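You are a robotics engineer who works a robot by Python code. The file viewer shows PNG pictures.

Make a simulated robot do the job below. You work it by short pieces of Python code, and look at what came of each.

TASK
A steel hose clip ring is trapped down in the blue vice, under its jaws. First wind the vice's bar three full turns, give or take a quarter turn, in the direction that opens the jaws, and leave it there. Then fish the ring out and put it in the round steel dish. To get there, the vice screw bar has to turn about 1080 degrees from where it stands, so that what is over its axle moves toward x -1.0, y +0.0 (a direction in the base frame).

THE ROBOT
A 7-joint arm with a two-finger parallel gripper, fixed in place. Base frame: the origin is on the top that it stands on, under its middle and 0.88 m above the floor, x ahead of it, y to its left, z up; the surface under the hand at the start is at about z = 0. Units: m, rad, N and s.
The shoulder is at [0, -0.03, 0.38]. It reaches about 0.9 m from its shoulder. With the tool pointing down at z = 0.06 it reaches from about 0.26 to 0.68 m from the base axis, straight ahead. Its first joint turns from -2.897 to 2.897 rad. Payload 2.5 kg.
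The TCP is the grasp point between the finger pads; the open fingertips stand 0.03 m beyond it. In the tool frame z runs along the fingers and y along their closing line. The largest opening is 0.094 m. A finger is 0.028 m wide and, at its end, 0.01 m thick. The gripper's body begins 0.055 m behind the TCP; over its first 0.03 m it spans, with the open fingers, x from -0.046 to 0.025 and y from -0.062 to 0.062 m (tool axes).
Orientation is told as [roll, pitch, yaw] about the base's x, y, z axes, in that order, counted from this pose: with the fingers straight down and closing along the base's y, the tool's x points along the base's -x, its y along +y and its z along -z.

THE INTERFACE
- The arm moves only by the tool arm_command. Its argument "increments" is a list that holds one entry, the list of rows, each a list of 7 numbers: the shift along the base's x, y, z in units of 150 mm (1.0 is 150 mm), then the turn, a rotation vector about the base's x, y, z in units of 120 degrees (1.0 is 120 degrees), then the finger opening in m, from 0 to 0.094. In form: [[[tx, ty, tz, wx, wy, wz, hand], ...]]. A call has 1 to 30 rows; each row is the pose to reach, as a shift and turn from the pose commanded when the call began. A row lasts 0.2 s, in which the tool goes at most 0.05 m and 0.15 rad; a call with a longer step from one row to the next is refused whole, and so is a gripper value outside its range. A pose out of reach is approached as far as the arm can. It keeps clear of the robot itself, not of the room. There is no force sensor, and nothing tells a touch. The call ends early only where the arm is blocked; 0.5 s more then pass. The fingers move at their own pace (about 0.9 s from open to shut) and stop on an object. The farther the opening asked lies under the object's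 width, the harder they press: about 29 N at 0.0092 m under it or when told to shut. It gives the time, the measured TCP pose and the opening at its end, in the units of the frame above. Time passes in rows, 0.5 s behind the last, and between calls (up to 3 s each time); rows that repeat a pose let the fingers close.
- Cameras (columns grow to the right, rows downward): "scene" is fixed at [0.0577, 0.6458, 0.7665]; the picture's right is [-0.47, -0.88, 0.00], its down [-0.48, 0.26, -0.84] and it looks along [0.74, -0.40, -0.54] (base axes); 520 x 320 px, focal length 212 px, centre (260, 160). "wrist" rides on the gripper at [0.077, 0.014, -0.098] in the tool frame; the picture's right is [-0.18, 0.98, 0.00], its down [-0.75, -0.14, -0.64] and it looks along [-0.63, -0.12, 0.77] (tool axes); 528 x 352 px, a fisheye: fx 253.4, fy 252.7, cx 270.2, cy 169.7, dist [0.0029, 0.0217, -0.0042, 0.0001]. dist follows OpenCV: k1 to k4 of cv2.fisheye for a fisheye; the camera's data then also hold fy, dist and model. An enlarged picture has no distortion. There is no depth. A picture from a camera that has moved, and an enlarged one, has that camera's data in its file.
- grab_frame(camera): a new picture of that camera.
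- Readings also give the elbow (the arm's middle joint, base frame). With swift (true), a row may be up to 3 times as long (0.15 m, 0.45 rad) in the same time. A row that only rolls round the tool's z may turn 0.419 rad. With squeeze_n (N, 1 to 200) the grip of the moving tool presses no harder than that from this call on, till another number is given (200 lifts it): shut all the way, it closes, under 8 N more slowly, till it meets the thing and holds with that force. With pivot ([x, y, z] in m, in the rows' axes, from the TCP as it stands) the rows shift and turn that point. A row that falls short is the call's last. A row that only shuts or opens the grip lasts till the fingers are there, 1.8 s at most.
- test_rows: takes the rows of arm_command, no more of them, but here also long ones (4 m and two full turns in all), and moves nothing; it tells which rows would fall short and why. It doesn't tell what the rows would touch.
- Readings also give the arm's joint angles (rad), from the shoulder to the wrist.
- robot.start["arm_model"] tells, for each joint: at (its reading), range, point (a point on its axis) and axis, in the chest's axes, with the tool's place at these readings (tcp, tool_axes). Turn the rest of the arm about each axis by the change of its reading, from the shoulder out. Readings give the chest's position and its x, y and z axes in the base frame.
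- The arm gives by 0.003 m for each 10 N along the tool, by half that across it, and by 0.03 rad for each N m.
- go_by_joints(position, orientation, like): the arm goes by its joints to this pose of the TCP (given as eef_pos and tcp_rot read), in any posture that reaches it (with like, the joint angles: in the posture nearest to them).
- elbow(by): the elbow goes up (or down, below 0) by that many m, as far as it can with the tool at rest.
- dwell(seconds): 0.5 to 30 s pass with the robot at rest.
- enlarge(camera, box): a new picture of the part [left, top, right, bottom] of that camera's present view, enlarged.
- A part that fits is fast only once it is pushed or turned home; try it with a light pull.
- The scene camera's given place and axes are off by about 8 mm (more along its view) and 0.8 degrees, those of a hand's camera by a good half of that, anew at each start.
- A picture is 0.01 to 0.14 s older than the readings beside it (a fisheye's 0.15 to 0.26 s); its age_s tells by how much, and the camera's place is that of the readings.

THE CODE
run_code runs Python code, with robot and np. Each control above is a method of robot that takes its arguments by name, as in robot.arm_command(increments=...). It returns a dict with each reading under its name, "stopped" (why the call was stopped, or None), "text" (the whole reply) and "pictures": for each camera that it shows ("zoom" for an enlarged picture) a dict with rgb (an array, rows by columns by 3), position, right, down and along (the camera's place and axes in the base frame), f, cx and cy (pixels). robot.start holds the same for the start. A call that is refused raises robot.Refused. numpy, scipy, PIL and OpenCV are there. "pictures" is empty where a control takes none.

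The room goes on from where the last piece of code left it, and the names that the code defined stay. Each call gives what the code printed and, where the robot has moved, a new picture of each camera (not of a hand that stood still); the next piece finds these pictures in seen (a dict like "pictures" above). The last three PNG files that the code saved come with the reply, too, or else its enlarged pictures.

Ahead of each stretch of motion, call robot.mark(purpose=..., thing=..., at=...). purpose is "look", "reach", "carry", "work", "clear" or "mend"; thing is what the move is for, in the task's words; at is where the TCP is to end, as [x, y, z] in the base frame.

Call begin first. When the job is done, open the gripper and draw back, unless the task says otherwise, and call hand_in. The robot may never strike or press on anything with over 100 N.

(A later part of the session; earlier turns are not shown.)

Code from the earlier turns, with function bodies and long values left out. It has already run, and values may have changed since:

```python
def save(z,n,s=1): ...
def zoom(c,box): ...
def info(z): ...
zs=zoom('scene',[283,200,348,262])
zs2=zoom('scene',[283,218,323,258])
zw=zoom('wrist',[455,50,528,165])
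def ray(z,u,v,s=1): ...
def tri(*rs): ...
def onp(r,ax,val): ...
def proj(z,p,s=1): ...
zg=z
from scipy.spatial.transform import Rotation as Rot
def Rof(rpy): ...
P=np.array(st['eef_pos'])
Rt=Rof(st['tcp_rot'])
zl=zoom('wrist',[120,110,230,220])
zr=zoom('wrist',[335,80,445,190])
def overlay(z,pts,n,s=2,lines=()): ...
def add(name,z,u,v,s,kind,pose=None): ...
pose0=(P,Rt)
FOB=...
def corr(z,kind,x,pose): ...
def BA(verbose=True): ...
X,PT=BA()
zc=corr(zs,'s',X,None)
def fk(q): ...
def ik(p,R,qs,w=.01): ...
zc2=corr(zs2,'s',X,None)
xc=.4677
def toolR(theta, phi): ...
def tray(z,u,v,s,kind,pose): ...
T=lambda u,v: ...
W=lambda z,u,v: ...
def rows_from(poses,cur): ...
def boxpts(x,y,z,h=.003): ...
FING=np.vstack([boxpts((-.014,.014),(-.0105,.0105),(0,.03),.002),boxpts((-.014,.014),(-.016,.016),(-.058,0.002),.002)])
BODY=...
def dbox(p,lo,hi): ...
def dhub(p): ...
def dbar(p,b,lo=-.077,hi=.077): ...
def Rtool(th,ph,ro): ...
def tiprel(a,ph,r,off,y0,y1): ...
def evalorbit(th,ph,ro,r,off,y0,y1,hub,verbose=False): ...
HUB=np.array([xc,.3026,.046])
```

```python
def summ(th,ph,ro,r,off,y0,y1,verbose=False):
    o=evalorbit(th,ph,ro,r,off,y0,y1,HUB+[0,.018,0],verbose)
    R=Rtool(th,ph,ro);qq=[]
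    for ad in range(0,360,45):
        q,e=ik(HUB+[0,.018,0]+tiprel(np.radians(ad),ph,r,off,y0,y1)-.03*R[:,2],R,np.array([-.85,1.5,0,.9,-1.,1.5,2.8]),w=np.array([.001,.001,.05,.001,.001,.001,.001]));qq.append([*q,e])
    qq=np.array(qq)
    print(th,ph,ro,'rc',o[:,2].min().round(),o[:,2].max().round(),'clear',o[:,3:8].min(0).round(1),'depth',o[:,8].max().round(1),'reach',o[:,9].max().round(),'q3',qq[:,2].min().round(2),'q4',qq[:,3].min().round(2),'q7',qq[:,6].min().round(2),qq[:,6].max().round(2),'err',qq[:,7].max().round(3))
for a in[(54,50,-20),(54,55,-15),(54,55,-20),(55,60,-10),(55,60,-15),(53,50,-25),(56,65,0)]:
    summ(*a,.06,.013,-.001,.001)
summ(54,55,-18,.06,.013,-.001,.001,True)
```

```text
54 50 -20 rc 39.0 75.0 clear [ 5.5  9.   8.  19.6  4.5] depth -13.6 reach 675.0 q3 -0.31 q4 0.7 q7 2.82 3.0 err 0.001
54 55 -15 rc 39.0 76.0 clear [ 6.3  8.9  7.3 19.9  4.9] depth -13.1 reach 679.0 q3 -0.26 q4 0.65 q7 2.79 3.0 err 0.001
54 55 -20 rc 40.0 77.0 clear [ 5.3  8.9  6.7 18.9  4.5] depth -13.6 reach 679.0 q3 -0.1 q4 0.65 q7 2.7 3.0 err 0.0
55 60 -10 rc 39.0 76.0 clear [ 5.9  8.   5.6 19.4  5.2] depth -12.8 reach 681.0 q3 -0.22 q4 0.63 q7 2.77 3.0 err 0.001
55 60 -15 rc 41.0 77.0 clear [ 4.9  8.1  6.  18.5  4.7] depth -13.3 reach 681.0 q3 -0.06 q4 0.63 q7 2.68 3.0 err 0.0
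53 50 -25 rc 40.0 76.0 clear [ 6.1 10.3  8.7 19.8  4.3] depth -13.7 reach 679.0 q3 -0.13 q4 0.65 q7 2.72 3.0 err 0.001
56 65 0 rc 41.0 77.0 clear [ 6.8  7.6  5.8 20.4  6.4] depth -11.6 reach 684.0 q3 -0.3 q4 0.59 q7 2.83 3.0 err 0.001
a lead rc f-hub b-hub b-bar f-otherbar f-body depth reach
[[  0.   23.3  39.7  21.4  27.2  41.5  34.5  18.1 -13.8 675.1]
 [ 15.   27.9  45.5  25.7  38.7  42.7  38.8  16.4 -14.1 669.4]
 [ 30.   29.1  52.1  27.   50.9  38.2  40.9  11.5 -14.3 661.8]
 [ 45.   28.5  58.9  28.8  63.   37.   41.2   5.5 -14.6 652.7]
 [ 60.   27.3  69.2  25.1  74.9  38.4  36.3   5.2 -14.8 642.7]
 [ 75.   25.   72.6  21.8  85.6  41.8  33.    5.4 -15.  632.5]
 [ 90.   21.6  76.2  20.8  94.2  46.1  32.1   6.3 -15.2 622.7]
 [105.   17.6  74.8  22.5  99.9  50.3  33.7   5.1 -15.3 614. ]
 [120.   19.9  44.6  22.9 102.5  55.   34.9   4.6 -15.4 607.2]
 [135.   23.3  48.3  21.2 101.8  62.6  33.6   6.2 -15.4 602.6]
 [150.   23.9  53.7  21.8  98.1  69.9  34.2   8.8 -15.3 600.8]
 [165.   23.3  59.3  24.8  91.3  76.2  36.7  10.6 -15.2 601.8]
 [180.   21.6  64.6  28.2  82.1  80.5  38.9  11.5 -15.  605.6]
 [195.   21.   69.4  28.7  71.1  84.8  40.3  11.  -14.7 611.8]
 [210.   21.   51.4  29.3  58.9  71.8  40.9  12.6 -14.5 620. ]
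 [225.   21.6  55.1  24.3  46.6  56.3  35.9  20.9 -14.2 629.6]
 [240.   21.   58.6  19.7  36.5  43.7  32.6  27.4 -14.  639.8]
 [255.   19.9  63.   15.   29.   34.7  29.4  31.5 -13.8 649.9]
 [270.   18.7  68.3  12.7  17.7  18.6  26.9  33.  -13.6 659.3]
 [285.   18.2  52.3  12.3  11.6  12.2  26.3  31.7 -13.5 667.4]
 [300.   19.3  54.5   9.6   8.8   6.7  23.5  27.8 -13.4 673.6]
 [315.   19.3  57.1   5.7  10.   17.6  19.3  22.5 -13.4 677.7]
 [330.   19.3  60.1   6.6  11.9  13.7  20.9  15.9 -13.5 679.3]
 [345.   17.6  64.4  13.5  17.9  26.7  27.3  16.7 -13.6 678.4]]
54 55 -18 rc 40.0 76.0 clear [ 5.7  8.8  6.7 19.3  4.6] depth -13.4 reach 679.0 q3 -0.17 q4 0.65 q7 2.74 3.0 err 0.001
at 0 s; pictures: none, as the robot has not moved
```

```python
TH,PH,RO=53,52,-20
RC=Rtool(TH,PH,RO)
def tiprel(a,ph=PH,r=.059,off=.013,y0=-.0015,y1=.001):
    u=np.array([np.cos(np.radians(ph)),0,-np.sin(np.radians(ph))]);e=np.array([np.cos(a),0,np.sin(a)])
    rr=r+.003*np.cos(2*(a+np.radians(10)))
    return rr*e+off*u+np.array([.004,y0+y1*(e@u),-.002])
o=evalorbit(TH,PH,RO,.059,.013,-.0015,.001,HUB+[0,.018,0],True)
def bez(cs,t):
    cs=[np.array(c,float) for c in cs]
    while len(cs)>1: cs=[a+(b-a)*t for a,b in zip(cs,cs[1:])]
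    return cs[0]
def slerp(Ra,Rb,t): return Rot.from_rotvec(Rot.from_matrix(Rb@Ra.T).as_rotvec()*t).as_matrix()@Ra
def ease(t,a=.2):
    v=1/(1-a)
    return v*t*t/(2*a) if t<a else (1-v*(1-t)**2/(2*a) if t>1-a else v*(t-a/2))
def steps(ps,cur):
    L=[cur]+[(p,R) for p,R,g in ps]
    return max(np.linalg.norm(b[0]-a[0]) for a,b in zip(L,L[1:])),max(Rot.from_matrix(b[1]@a[1].T).magnitude() for a,b in zip(L,L[1:]))
PRE=HUB+tiprel(np.radians(132))+[-.003,.018,.018]-.03*RC[:,2]
print(PRE,np.degrees(Rot.from_matrix(RC@Rt.T).magnitude()))
N=22
path=[(bez([P,[.36,.08,.31],[.385,.37,.29],PRE],ease(i/N)),slerp(Rt,RC,ease(i/N,.15)),max(0,.094*(1-i/8))) for i in range(1,N+1)]
print(steps(path,pose0))
ALL=np.vstack([FING,BODY,boxpts((.055,.105),(-.015,.04),(-.13,-.09),.008)])
print([round(dbox(p+ALL@R.T,np.array([.39,.06,0]),np.array([.545,.285,.127])).min(),3) for p,R,g in path])
print(robot.test_rows(increments=rows_from(path,pose0))['text'])
orb=[(HUB+[0,.018,0]+tiprel(np.radians(a))-.03*RC[:,2],RC,0) for a in range(150,511,20)]
print(robot.test_rows(increments=rows_from(path[1::2]+orb,pose0))['text'])
```

```text
a lead rc f-hub b-hub b-bar f-otherbar f-body depth reach
[[  0.   17.6  44.2  24.6  21.8  35.9  37.9  21.9 -14.3 679.7]
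 [ 15.   22.2  47.8  28.6  33.5  46.   41.8  20.3 -14.5 673.3]
 [ 30.   24.5  51.8  28.1  45.5  40.3  41.8  14.4 -14.7 664.8]
 [ 45.   25.6  56.8  26.8  57.   36.7  40.9   6.3 -15.  655.3]
 [ 60.   24.5  60.2  24.3  68.   36.2  35.5   4.8 -15.2 645.4]
 [ 75.   22.8  68.7  18.3  77.8  37.5  29.5   4.5 -15.5 635.8]
 [ 90.   20.5  68.9  15.1  86.2  40.3  26.3   4.3 -15.7 626.6]
 [105.   17.   69.   15.7  92.7  44.2  26.9   4.2 -15.8 618.3]
 [120.   19.3  37.3  17.8  96.9  49.4  29.5   4.1 -15.9 611.3]
 [135.   23.9  43.1  17.   98.2  58.2  29.4   4.4 -15.9 606.2]
 [150.   26.2  49.5  18.2  96.   67.8  30.7   7.8 -15.8 603.8]
 [165.   26.2  56.5  22.1  90.2  75.3  34.    9.9 -15.7 604.7]
 [180.   25.   62.5  25.9  81.2  80.2  36.6  10.6 -15.5 608.9]
 [195.   25.   68.   25.9  70.   84.5  37.7  10.  -15.3 615.9]
 [210.   26.2  49.2  25.9  57.7  69.6  37.6  13.1 -15.  624.7]
 [225.   27.3  52.6  20.4  46.1  54.2  32.3  20.9 -14.8 634.4]
 [240.   26.8  56.   16.   36.7  43.6  29.3  26.6 -14.5 644.2]
 [255.   25.   60.9  12.7  28.6  31.5  27.2  30.3 -14.3 653.6]
 [270.   22.8  64.7  12.4  18.3  18.8  26.6  31.8 -14.1 662.4]
 [285.   21.6  52.8  13.   11.8  13.2  27.1  31.2 -14.  670.3]
 [300.   21.   56.9  11.3   7.7   7.9  25.3  28.3 -13.9 677. ]
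 [315.   19.3  61.2   8.6   7.3  17.2  22.3  24.  -13.9 681.8]
 [330.   17.6  69.1  10.2   9.   12.8  24.5  18.9 -13.9 684.1]
 [345.   17.6  68.9  16.7  12.3  22.3  30.9  21.3 -14.1 683.5]]
[0.422  0.3362 0.115 ] 95.04000049842504
(np.float64(0.039408088620992654), 0.08870379303714321)
[np.float64(0.236), np.float64(0.227), np.float64(0.212), np.float64(0.192), np.float64(0.17), np.float64(0.153), np.float64(0.144), np.float64(0.139), np.float64(0.133), np.float64(0.127), np.float64(0.118), np.float64(0.107), np.float64(0.095), np.float64(0.081), np.float64(0.066), np.float64(0.053), np.float64(0.044), np.float64(0.031), np.float64(0.023), np.float64(0.022), np.float64(0.02), np.float64(0.02)]
every row is in reach
every row is in reach
at 0 s; pictures: scene, wrist
```

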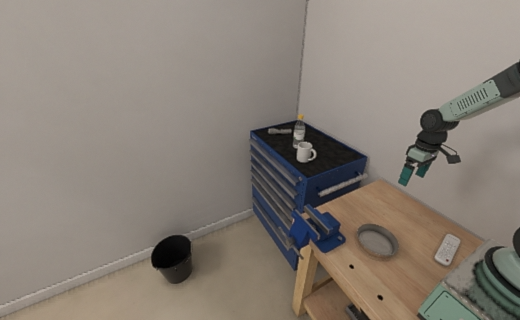

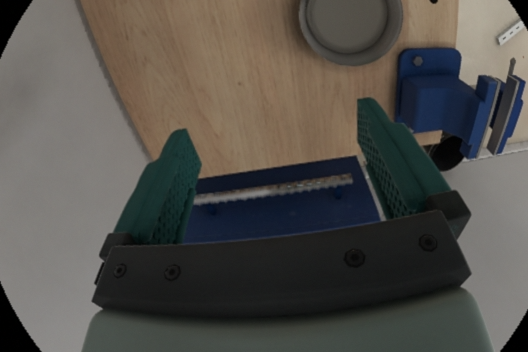

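```python
CMD=[P.copy(),Rt.copy()]
def move(ps,**kw):
    global LAST,POSE
    r=robot.arm_command(increments=rows_from(ps,CMD),**kw)
    LAST=r; POSE=(np.array(r['eef_pos']),Rof(r['tcp_rot']))
    CMD[0],CMD[1]=np.array(ps[-1][0]),ps[-1][1]
    print(r['text']); print('stopped',r['stopped'],'err',POSE[0]-CMD[0],Rot.from_matrix(POSE[1]@CMD[1].T).as_rotvec())
    return r
robot.mark(purpose='reach',thing="the vice's bar",at=[float(v) for v in PRE])
r=move(path)
pose1=POSE
s1=zoom('scene',[275,195,355,270]); save(s1,'a.png',2)
```

```text
clock: 4.9
eef_pos: [0.4217, 0.3355, 0.1162]
tcp_rot: [0.585, -0.718, -1.675]
grip_width: 0.0003
joint angles: [-1.145, 1.223, -0.271, 1.272, -0.663, 1.096, 2.901]
elbow: [0.1532, 0.2867, 0.4725]
joints allow a turn about the tool's z of: [1.047, -6.109]
chest position: [0.0004, 0.0002, 0.3796]
chest axes: [[1.0, 0.0, 0.0], [0.0, 1.0, 0.0], [0.0, 0.0, 1.0]]
stopped None err [-0.0003 -0.0007  0.0012] [-0.0023 -0.0002  0.0006]
at 5 s; pictures: scene, wrist, a.png
```

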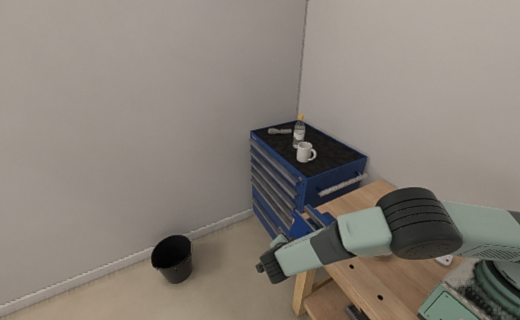

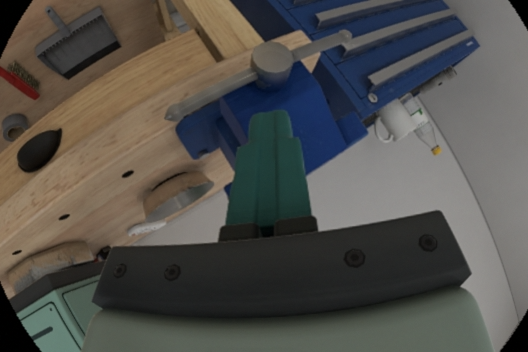

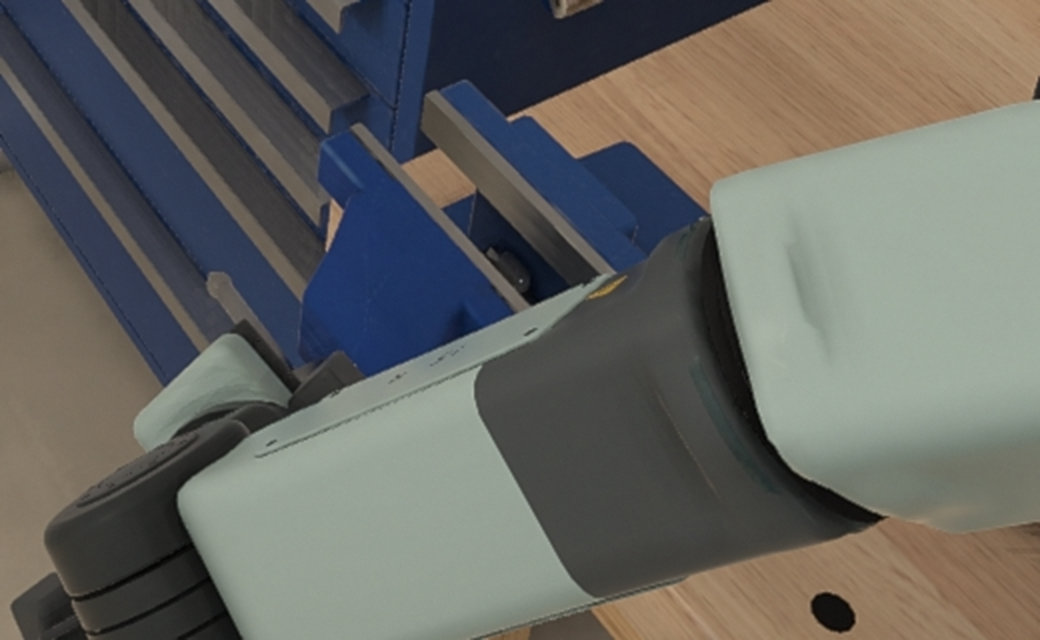

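```python
w1=zoom('wrist',[155,0,365,210]); w1a=zoom('wrist',[155,70,245,160]); w1b=zoom('wrist',[245,10,365,130])
def model_lines(hub,b):
    e=np.array([np.cos(b),0,np.sin(b)])
    return [[hub-.081*e,hub+.081*e],[hub+[.015*np.cos(t),.0105,.015*np.sin(t)] for t in np.linspace(0,2*np.pi,30)]]
for z,n in((w1,'a.png'),(w1a,'b.png'),(w1b,'c.png')):
    overlay(corr(z,'w',X,pose1),[pose1[0]+pose1[1]@np.array([.014,y,.03]) for y in(-.01,0,.01)]+[PT['mov near in'],PT['mov near out'],PT['mov near bot']],n,lines=model_lines(HUB,np.radians(1)))
```

```text
at 5 s; pictures: a.png, b.png, c.png
```

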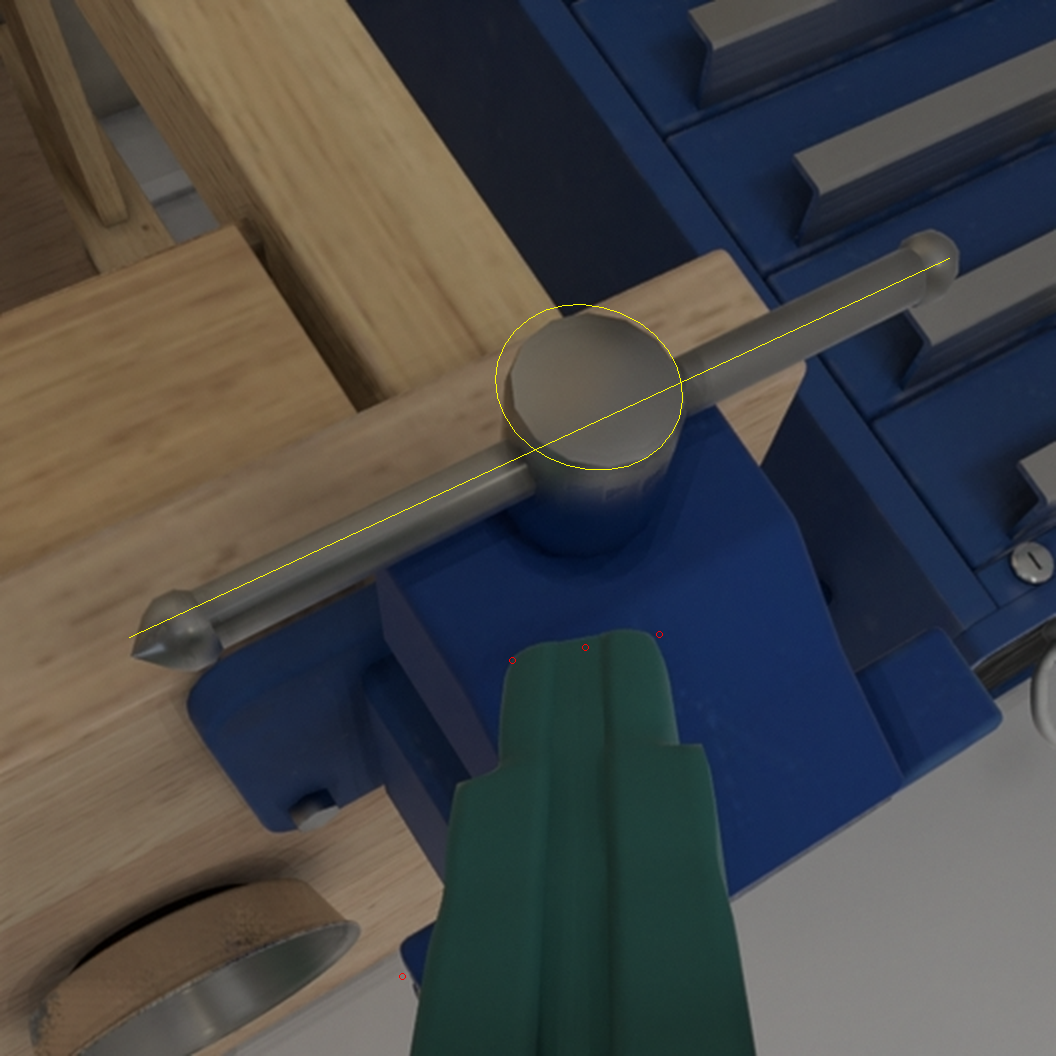

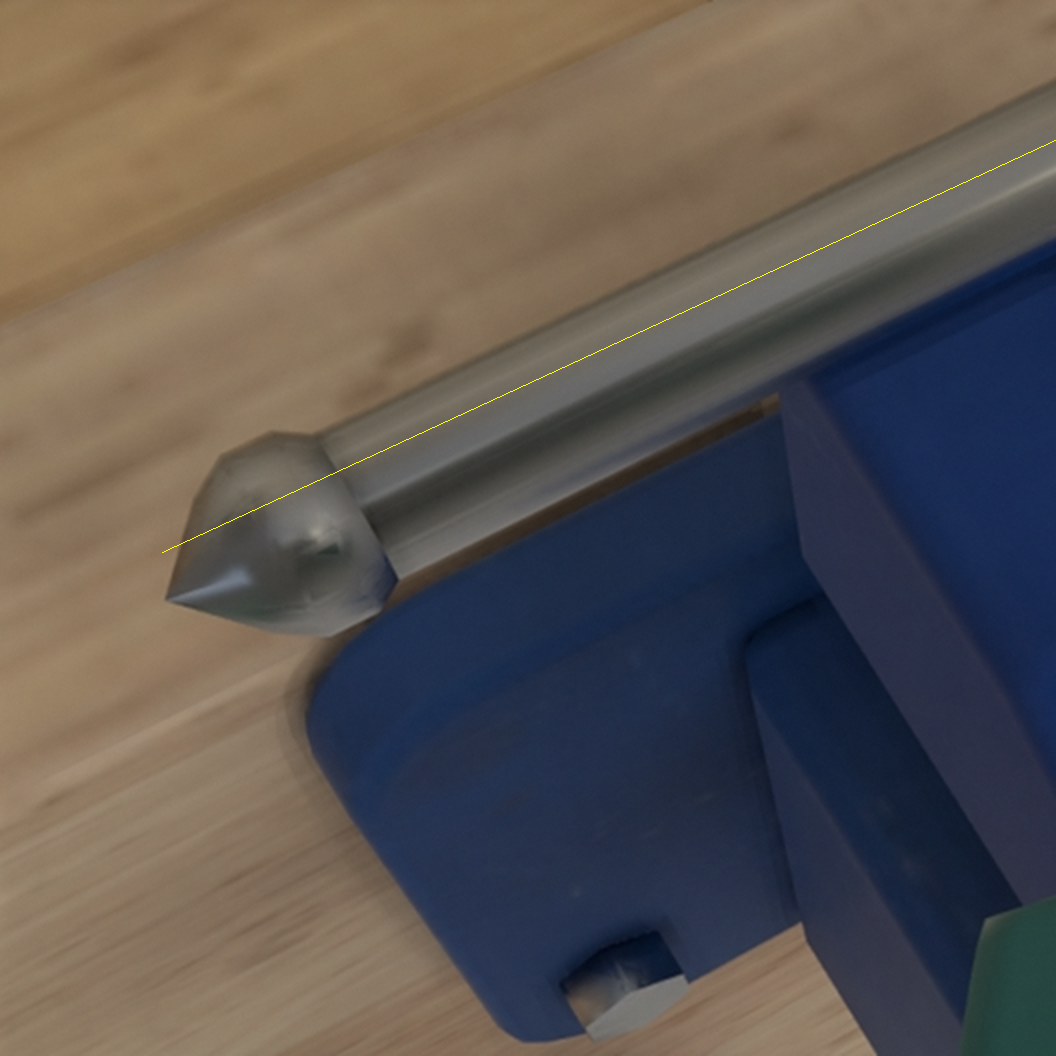

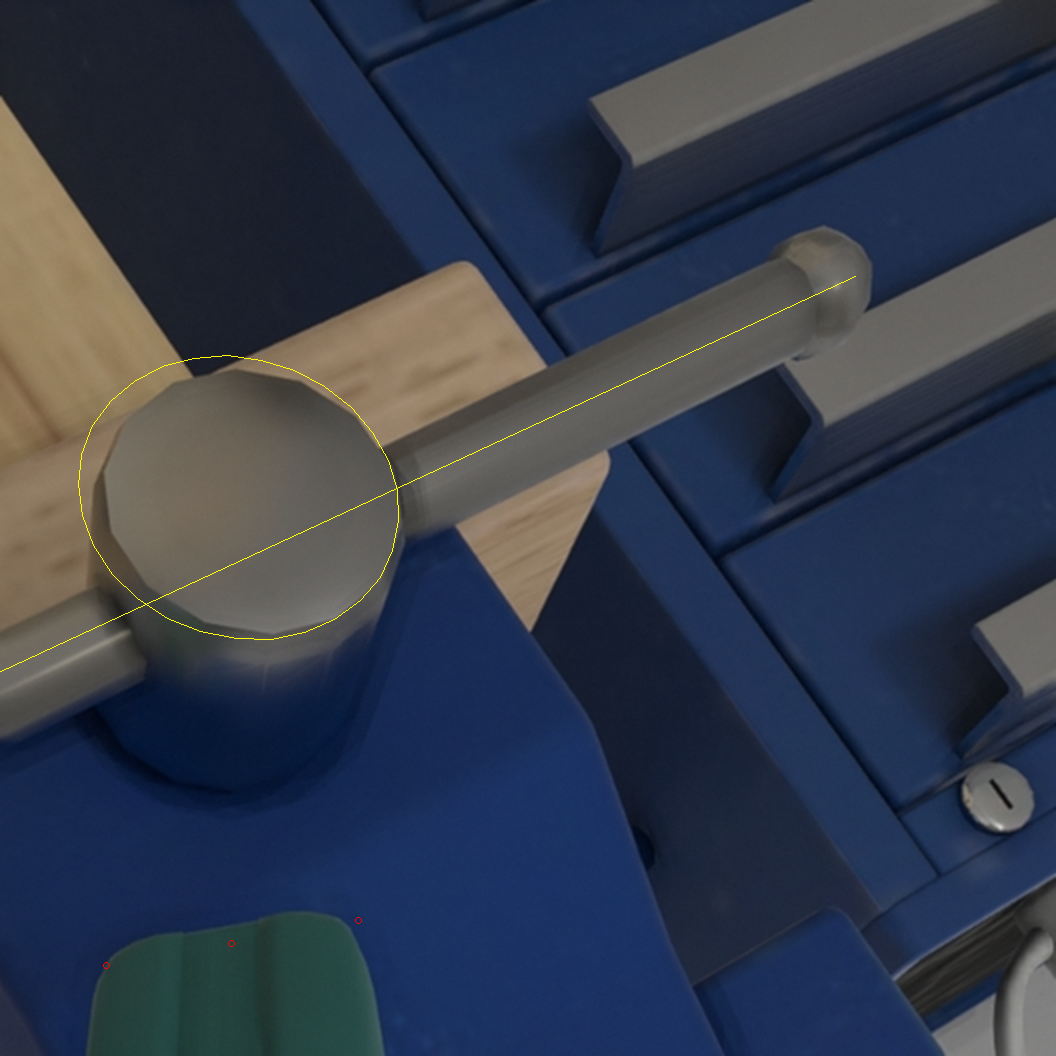

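```python
add('bar tip',w1a,165,601,2,'w',pose1); add('bolt',w1a,637,1007,2,'w',pose1)
add('knobF',w1b,822,292,2,'w',pose1); add('knobF',zs,151,293,2,'s')
add('knobN',w1a,297,533,2,'w',pose1); add('knobN',zs,379,597,2,'s'); add('knobN',zw,760,211,2,'w',pose0)
add('hubfront',w1b,252,502,2,'w',pose1); add('hubfront',zs2,275,403,2,'s')
wf1=seen['wrist']
add('hole1',wf1,127.5,173.5,1,'w',pose1); add('hole2',wf1,64,217,1,'w',pose1)
FOB.append((1,0,0,w1b,221,926,2,'w',pose1,1))
X,PT=BA()
print((PT['knobF']+PT['knobN'])/2,PT['knobF']-PT['knobN'])
```

```text
cost 50.60870933688223 46 [-0.0022 -0.0039  0.0053  0.012  -0.0047  0.0052 -0.0001 -0.002   0.0057
  0.0016 -0.0101  0.0084  0.002   0.0078]
bar tip [0.3857 0.3009 0.0468] [0.0006 0.0013 0.0005]
bolt [0.4023 0.0967 0.0222] [0.0007 0.0011 0.0008]
fix far in [0.5409 0.1872 0.1257] [0.0007 0.0012 0.0009]
fix near in [0.3983 0.1871 0.1261] [0.0006 0.0012 0.0007]
hole1 [ 0.299   0.1367 -0.0004] [0.001  0.0013 0.0009]
hole2 [0.1783 0.137  0.    ] [0.0012 0.0012 0.0008]
hubfront [0.4692 0.3114 0.0468] [0.0008 0.0017 0.0009]
knobF [0.5446 0.3014 0.0476] [0.0011 0.0016 0.0008]
knobN [0.394  0.3006 0.0465] [0.0006 0.0013 0.0005]
mov far in [0.54   0.2267 0.1265] [0.0006 0.0012 0.0008]
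mov far out [0.5402 0.2326 0.126 ] [0.0007 0.0013 0.0009]
mov near bot [0.3979 0.2264 0.1028] [0.0006 0.0013 0.0008]
mov near in [0.3975 0.2278 0.1266] [0.0006 0.0013 0.0007]
mov near out [0.398  0.2323 0.1258] [0.0006 0.0013 0.0008]
[0.4693 0.301  0.0471] [0.1506 0.0008 0.0011]
at 5 s; pictures: none, as the robot has not moved
```

```python
HUB=np.array([.4693,.301,.047]); PITCH=.006; A0=155
def orbit(ad,extra=(0,0,0)):
    return (HUB+[0,PITCH*max(0,ad-A0)/360,0]+tiprel(np.radians(ad))-.03*RC[:,2]+extra,RC,0)
off0=CMD[0]-orbit(132)[0]
al=[133,137,143,151,161,173,187,202,217,232,247,261,272,278]
wt=[.75,.4,.12,0]+[0]*10
ps=[orbit(a,off0*w) for a,w in zip(al,wt)]
print(steps(ps,CMD)); print(robot.test_rows(increments=rows_from(ps,CMD))['text'])
robot.mark(purpose='work',thing="the vice's bar",at=[float(v) for v in ps[-1][0]])
r=move(ps); pose2=POSE
s2=zoom('scene',[275,195,355,270]); save(s2,'a.png',2)
w2=zoom('wrist',[155,20,385,250]); 
overlay(corr(w2,'w',X,pose2),[],'b.png',lines=model_lines(HUB+[0,.002,0],np.radians(300)))
```

```text
(np.float64(0.015948297874458308), 1.3181405306356016e-16)
every row is in reach
clock: 8.2
eef_pos: [0.4729, 0.3192, -0.0009]
tcp_rot: [0.584, -0.721, -1.676]
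grip_width: 0.0003
joint angles: [-1.129, 1.602, -0.522, 0.909, -0.347, 1.026, 2.737]
elbow: [0.1693, 0.2934, 0.3346]
joints allow a turn about the tool's z of: [0.524, -5.934]
chest position: [0.0004, 0.0002, 0.3796]
chest axes: [[1.0, 0.0, 0.0], [0.0, 1.0, 0.0], [0.0, 0.0, 1.0]]
stopped None err [-0.0015 -0.0013  0.0015] [-0.0052  0.0009 -0.0011]
at 8 s; pictures: scene, wrist, a.png, b.png
```

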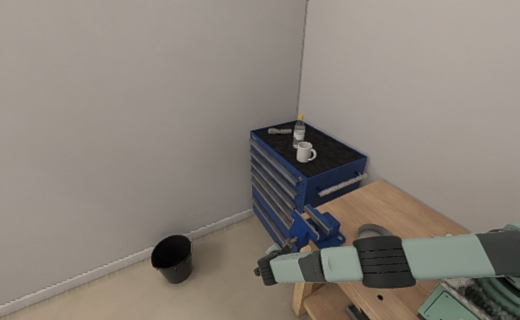

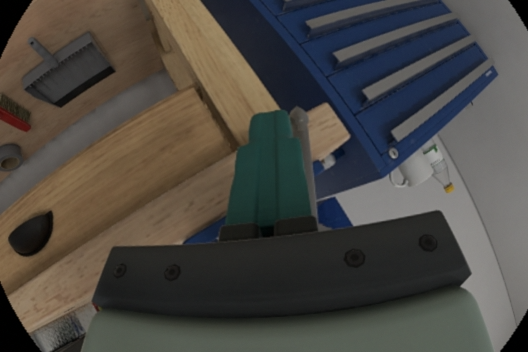

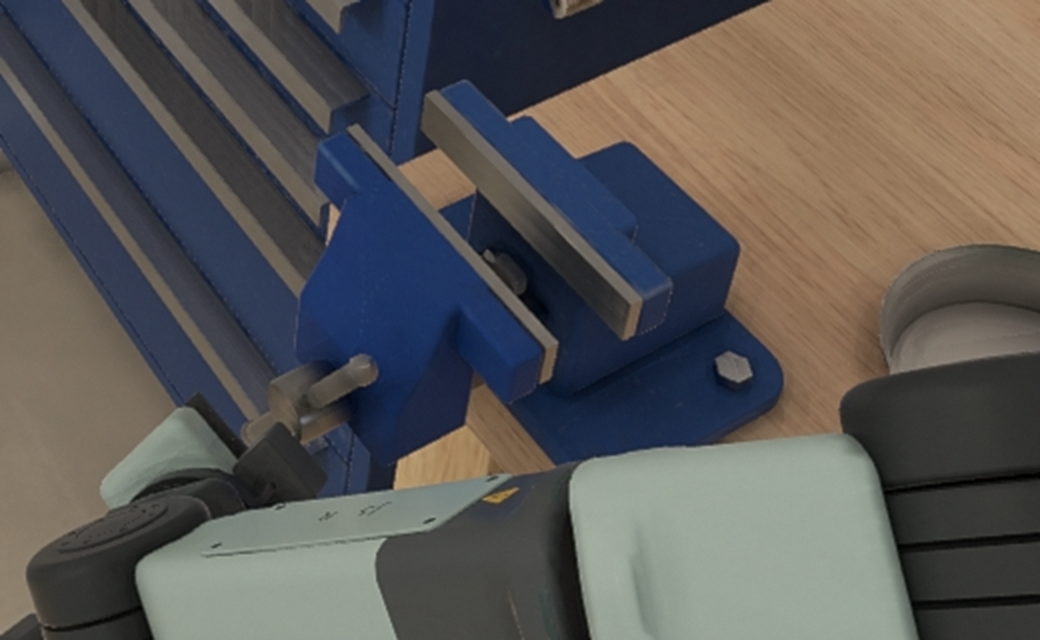

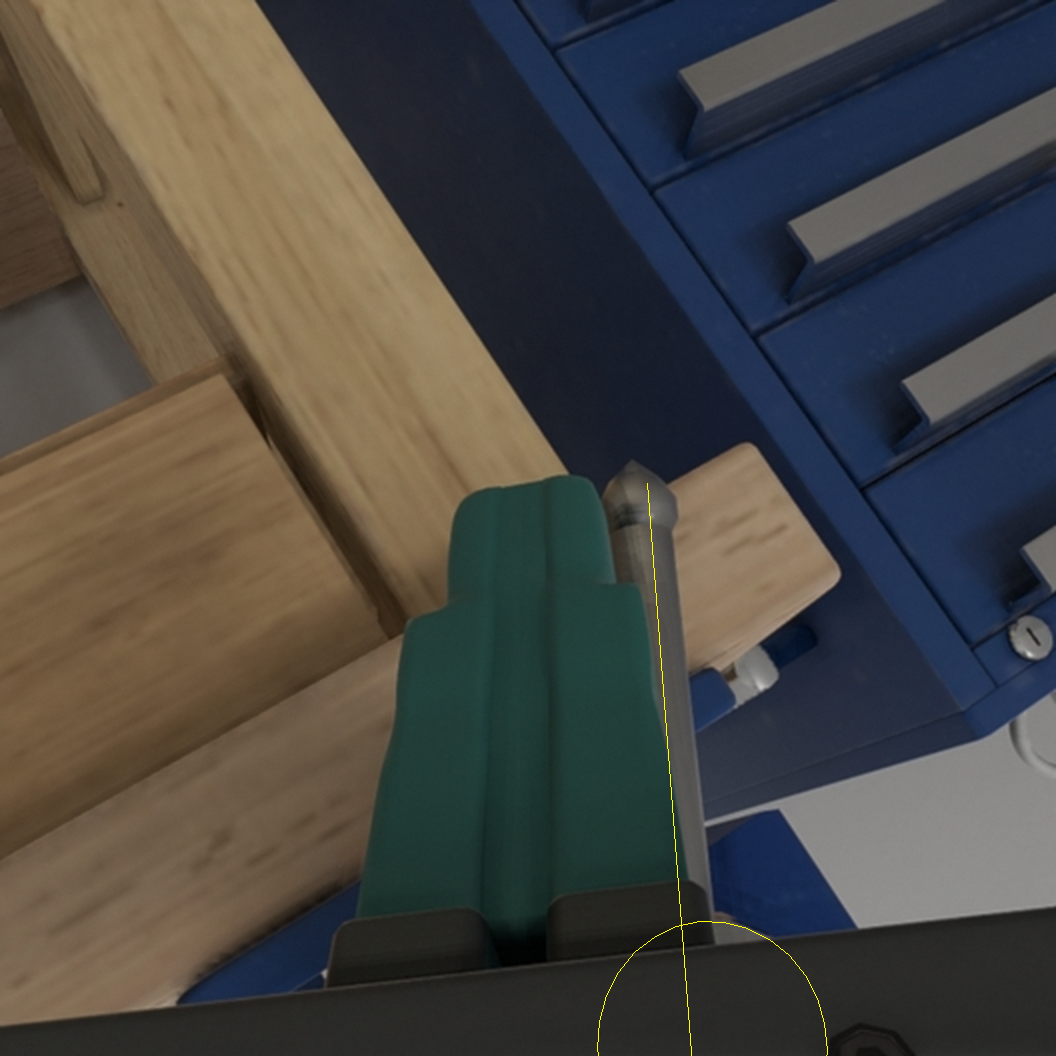

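```python
from scipy import ndimage as ndi
def jawshift(za,zb,box=(150,58,205,110),y0=None):
    # shift of the moving jaw's far top corner along y, by matching edges
    zc=corr(za,'s',X,None); p=PT['mov far in']
    A=ndi.gaussian_filter(za['rgb'].astype(float),(.7,.7,0));B=ndi.gaussian_filter(zb['rgb'].astype(float),(.7,.7,0))
    pts=np.array([[p[0]+dx,p[1]+dy,p[2]] for dx in np.linspace(-.05,-.003,40) for dy in np.linspace(.001,.014,30)])
    def samp(I,pp):
        uv=np.array([proj(zc,q) for q in pp])-.5
        return np.stack([ndi.map_coordinates(I[...,c],[uv[:,1],uv[:,0]],order=1) for c in range(3)],1)
    a=samp(A,pts); ds=np.arange(-.002,.04,.0001)
    e=[np.mean((samp(B,pts+[0,d,0])-a)**2) for d in ds[::5]]
    d0=ds[::5][np.argmin(e)]; dd=d0+np.arange(-.0005,.00051,.00005)
    e=[np.mean((samp(B,pts+[0,d,0])-a)**2) for d in dd]
    return dd[np.argmin(e)],min(e)
d,e=jawshift(s1,s2); print(d,e,'pitch',d*360/119)
zc=corr(w2,'w',X,pose2)
for y in(.301,.303): 
    t=onp(ray(zc,633,460,2),1,y)-HUB; print(np.degrees(np.arctan2(t[2],t[0])),np.hypot(t[0],t[2]))
t=onp(ray(corr(s2,'s',X,None),362,370,2),1,.3025)-HUB; print(np.degrees(np.arctan2(t[2],t[0])),np.hypot(t[0],t[2]))
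```

```text
0.001900000000000002 10.059948239693998 pitch 0.005747899159663871
-60.984873091040065 0.0859381586186297
-61.362190065763585 0.08495592713447303
118.6370048691472 0.07587494747678046
at 8 s; pictures: none, as the robot has not moved
```

```python
def stretch(a0,a1,n):
    return [a0+(a1-a0)*ease(i/n,.09) for i in range(1,n+1)]
def orb2(a): return orbit(a,np.array([.001*np.cos(np.radians(a)),.0007,.001*np.sin(np.radians(a))]))
ps=[orb2(a) for a in stretch(278,760,29)]
print(steps(ps,CMD)); t=robot.test_rows(increments=rows_from(ps,CMD))['text']; print(t)
assert 'every row' in t
robot.mark(purpose='work',thing="the vice's bar",at=[float(v) for v in ps[-1][0]])
r=move(ps); pose3=POSE
s3=zoom('scene',[275,195,355,270]); save(s3,'a.png',2)
w3=zoom('wrist',[155,20,385,250]); 
overlay(corr(w3,'w',X,pose3),[],'b.png',lines=model_lines(HUB+[0,.010,0],np.radians(65)))
print(jawshift(s1,s3))
```

```text
(np.float64(0.01994059230311889), 0.0)
every row is in reach
clock: 14.2
eef_pos: [0.5137, 0.3306, 0.092]
tcp_rot: [0.584, -0.712, -1.671]
grip_width: 0.0003
joint angles: [-1.093, 1.463, -0.569, 0.892, -0.321, 1.094, 2.581]
elbow: [0.1884, 0.2852, 0.388]
joints allow a turn about the tool's z of: [0.698, -5.76]
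chest position: [0.0004, 0.0002, 0.3796]
chest axes: [[1.0, 0.0, -0.0001], [0.0, 1.0, 0.0], [0.0001, 0.0, 1.0]]
stopped None err [0.0016 0.0023 0.0001] [ 0.0038 -0.      0.0039]
(np.float64(0.009650000000000006), np.float64(10.28612333909826))
at 14 s; pictures: scene, wrist, a.png, b.png
```

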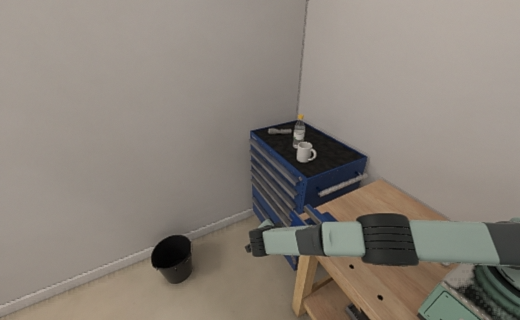

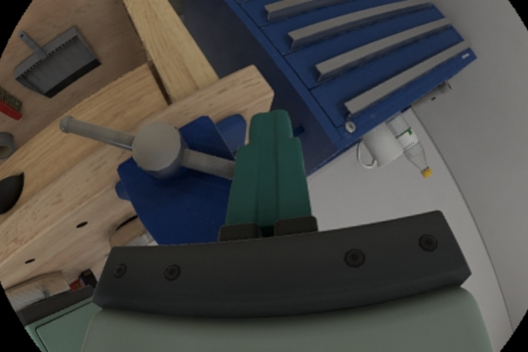

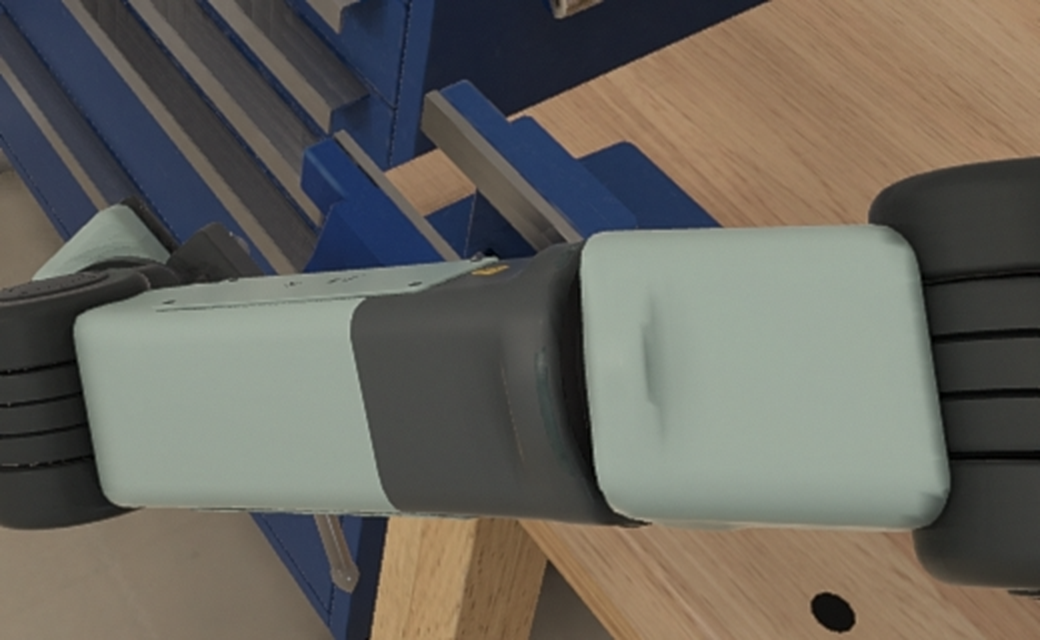

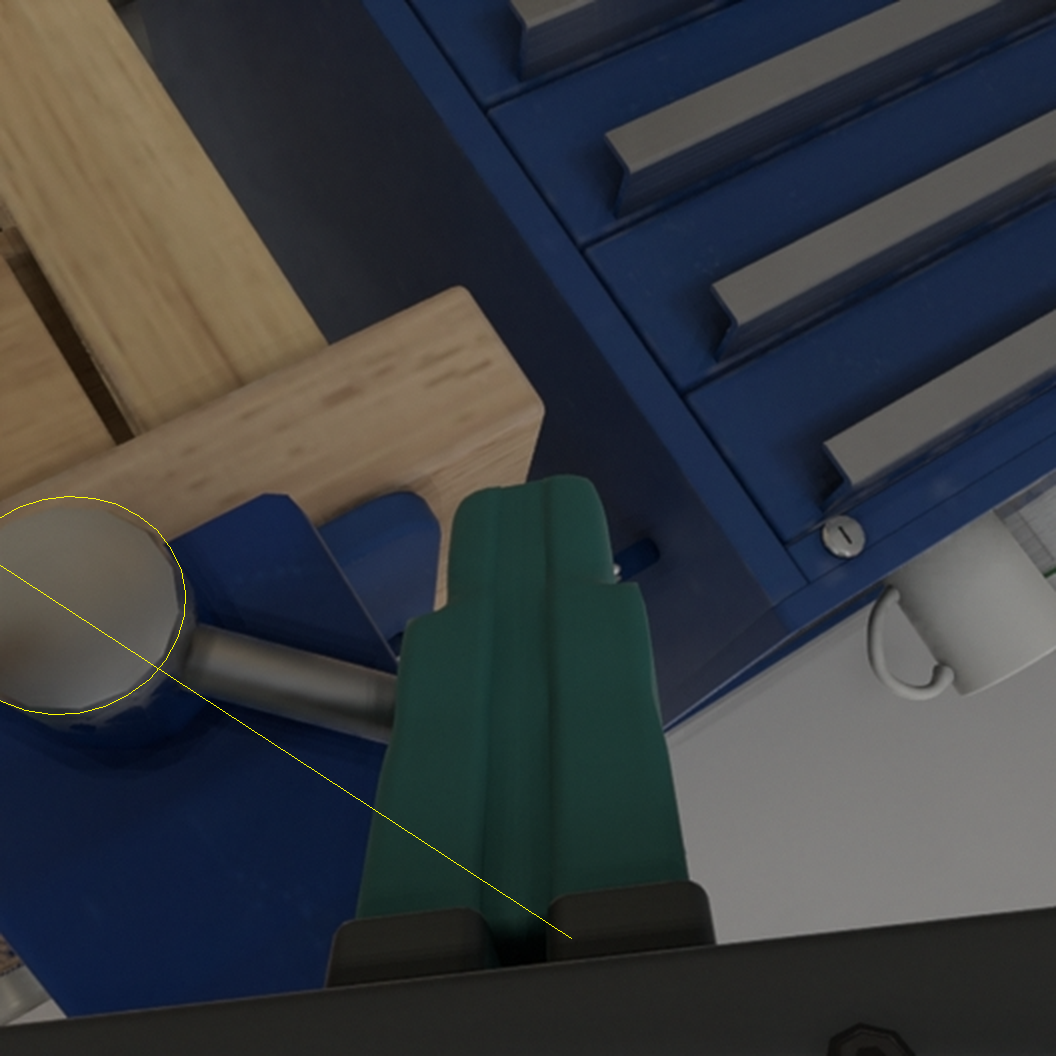

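```python
wf3=seen['wrist']
w3a=zoom('wrist',[50,90,200,200]); 
H3=HUB+[0,.00965,0]
t=onp(ray(corr(s3,'s',X,None),346,576,2),1,H3[1])-H3; print(np.degrees(np.arctan2(t[2],t[0])),np.hypot(t[0],t[2]))
t=onp(ray(corr(wf3,'w',X,pose3),66.5,123.5,1),1,H3[1])-H3; print(np.degrees(np.arctan2(t[2],t[0])),np.hypot(t[0],t[2]))
f=pose3[0]+FING@pose3[1].T-H3
print('deepest',f[:,1].min())
for b in(46,48,50,52,54,56,58,60):
    d,tt=dbar(f,np.radians(b),0,.077); i=d.argmin(); print(b,d[i].round(4),tt[i].round(3),FING[i])
overlay(corr(w3a,'w',X,pose3),[],'a.png',lines=model_lines(H3,np.radians(50)))
s3b=zoom('scene',[280,212,310,242]); save(s3b,'b.png',2)
```

```text
-132.84989660557088 0.07642739205998522
-133.43926673299086 0.07571943135739326
deepest -0.01140745693637829
46 -0.0045 0.06 [-0.014  -0.0084  0.012 ]
48 -0.0043 0.059 [-0.014  -0.0105  0.01  ]
50 -0.003 0.059 [-0.014  -0.0105  0.008 ]
52 -0.0017 0.059 [-0.014  -0.0105  0.006 ]
54 -0.0005 0.059 [-0.014  -0.0105  0.006 ]
56 -0.0009 0.055 [-0.014 -0.016  0.002]
58 -0.0008 0.055 [-0.014 -0.016  0.002]
60 0.0002 0.055 [-0.014 -0.016  0.002]
at 14 s; pictures: a.png, b.png
```

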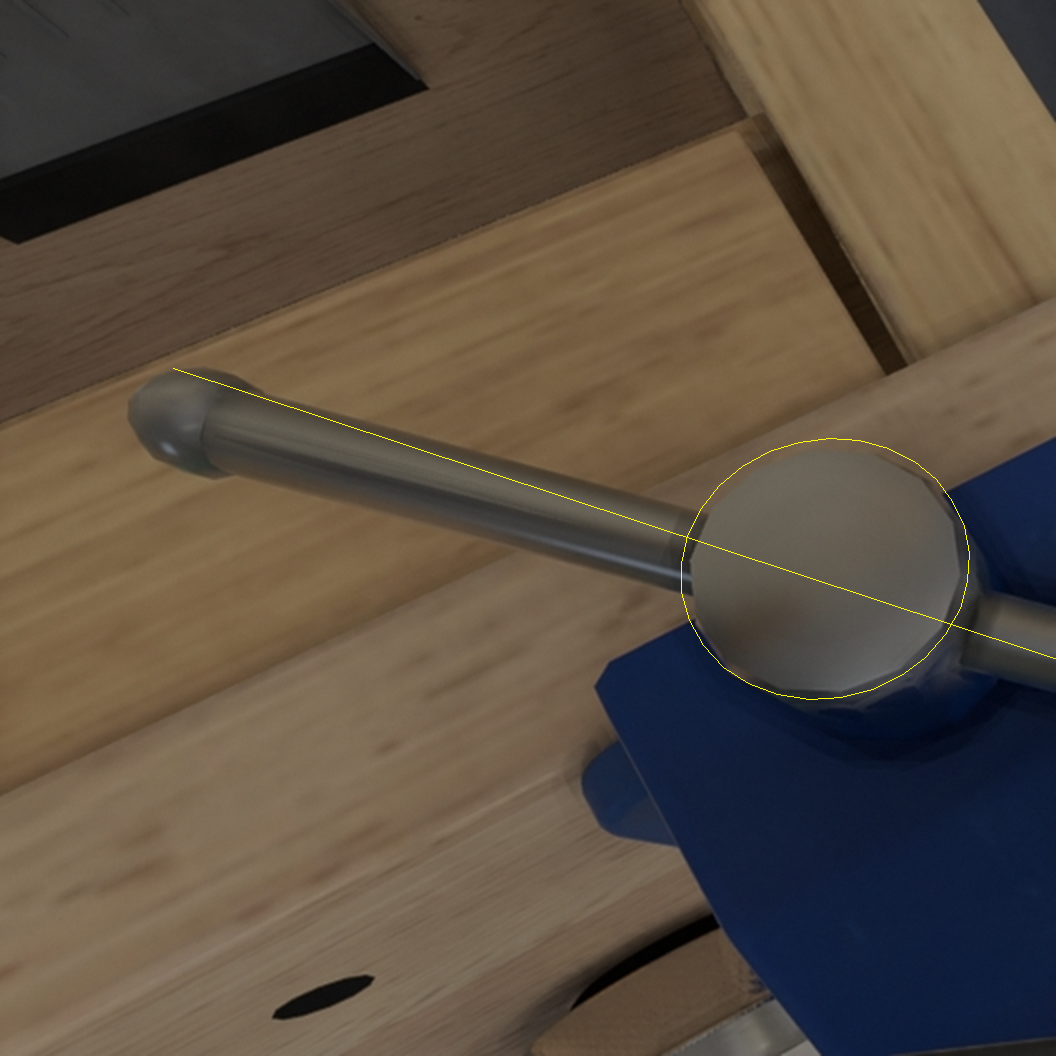

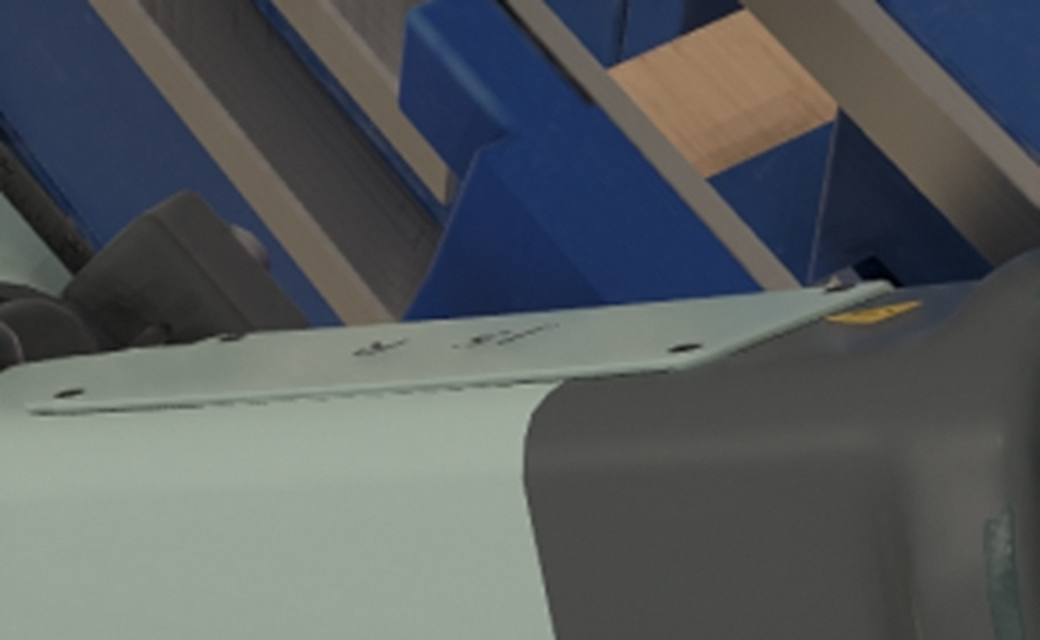

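```python
PITCH=.00593
def orb3(a):
    ar=np.radians(a)
    return orbit(a,np.array([.001*np.cos(ar),-.0012-.0014*np.cos(ar-np.radians(60)),.001*np.sin(ar)]))
al=stretch(760,1238,29)
ps=[orb3(a) for a in al]
d0=CMD[0]-orb3(760)[0]
ps=[(p+d0*w,R,g) for (p,R,g),w in zip(ps,[.6,.25]+[0]*27)]
print(steps(ps,CMD)); t=robot.test_rows(increments=rows_from(ps,CMD))['text']; print(t)
assert 'every row' in t
robot.mark(purpose='work',thing="the vice's bar",at=[float(v) for v in ps[-1][0]])
r=move(ps); pose4=POSE
s4=zoom('scene',[275,195,355,270]); save(s4,'a.png',2)
w4=zoom('wrist',[190,20,420,250]); 
overlay(corr(w4,'w',X,pose4),[],'b.png',lines=model_lines(HUB+[0,.0178,0],np.radians(1)))
print(jawshift(s1,s4))
```

```text
(np.float64(0.019808066466866996), 0.0)
every row is in reach
clock: 20.4
eef_pos: [0.4096, 0.3332, 0.0795]
tcp_rot: [0.59, -0.719, -1.676]
grip_width: 0.0003
joint angles: [-1.316, 1.354, -0.55, 1.267, -0.333, 0.977, 2.77]
elbow: [0.107, 0.3172, 0.4279]
joints allow a turn about the tool's z of: [0.873, -6.109]
chest position: [0.0004, 0.0002, 0.3796]
chest axes: [[1.0, 0.0, 0.0], [0.0, 1.0, 0.0], [0.0, 0.0, 1.0]]
stopped None err [ 0.0012 -0.0003  0.0024] [-0.0036 -0.0038  0.0029]
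(np.float64(0.01775000000000001), np.float64(9.316793577745601))
at 20 s; pictures: scene, wrist, a.png, b.png
```

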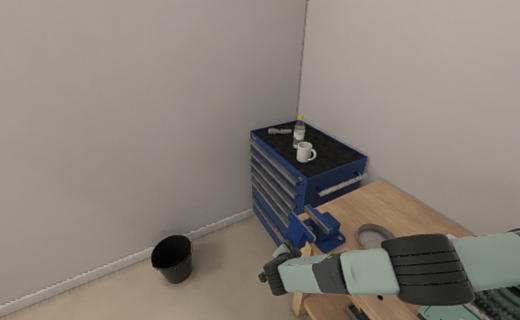

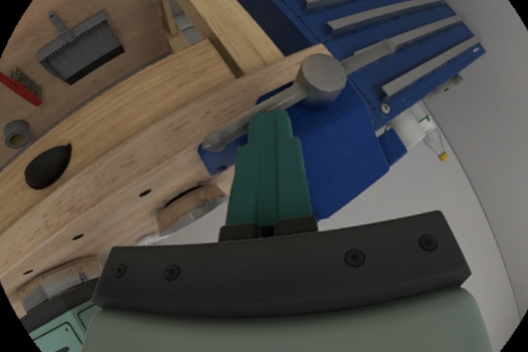

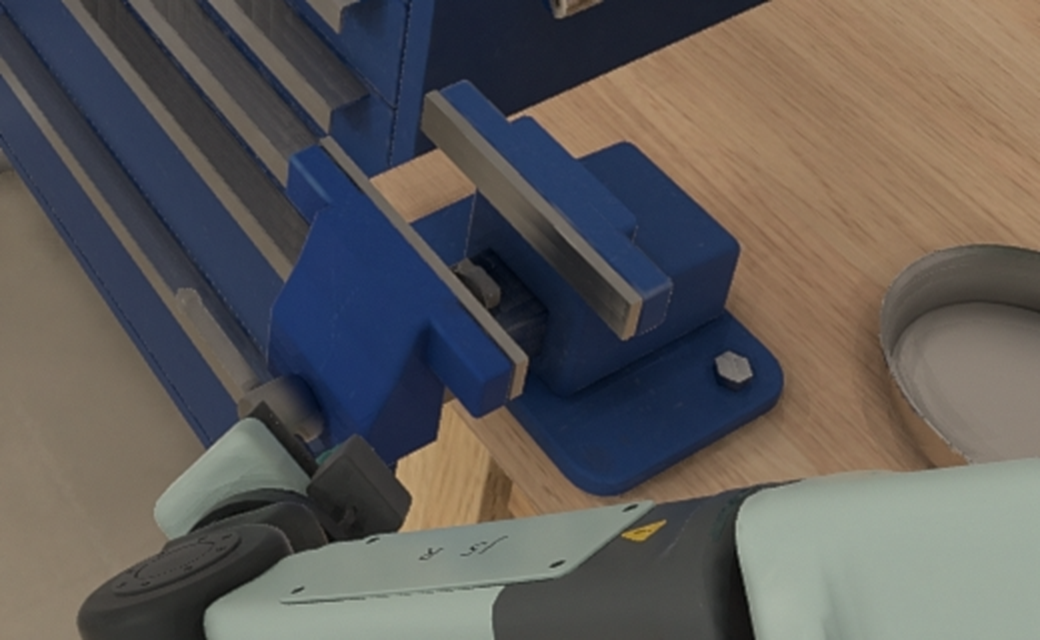

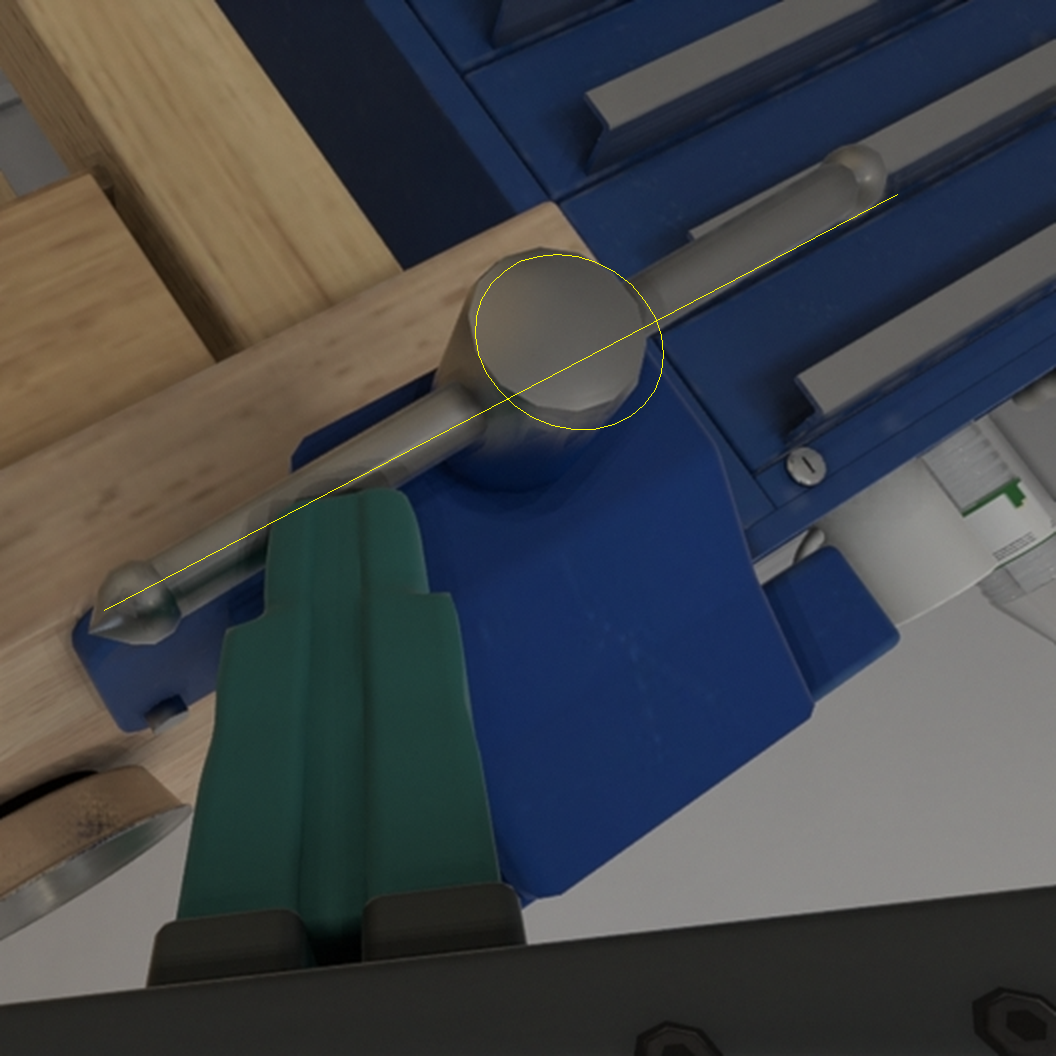

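```python
zc=corr(w4,'w',X,pose4); H4=HUB+[0,.01775,0]
a=onp(ray(zc,136,602,2),1,H4[1]); b=onp(ray(zc,853,178,2),1,H4[1]); print(a,b,np.degrees(np.arctan2(b[2]-a[2],b[0]-a[0])))
s4r=zoom('scene',[300,216,324,240]); save(s4r,'a.png',2)
s4d=zoom('scene',[345,215,405,265]); save(s4d,'b.png',2)
```

```text
[0.3929 0.3187 0.0467] [0.5446 0.3187 0.0415] -1.9550878650666845
at 20 s; pictures: a.png, b.png
```

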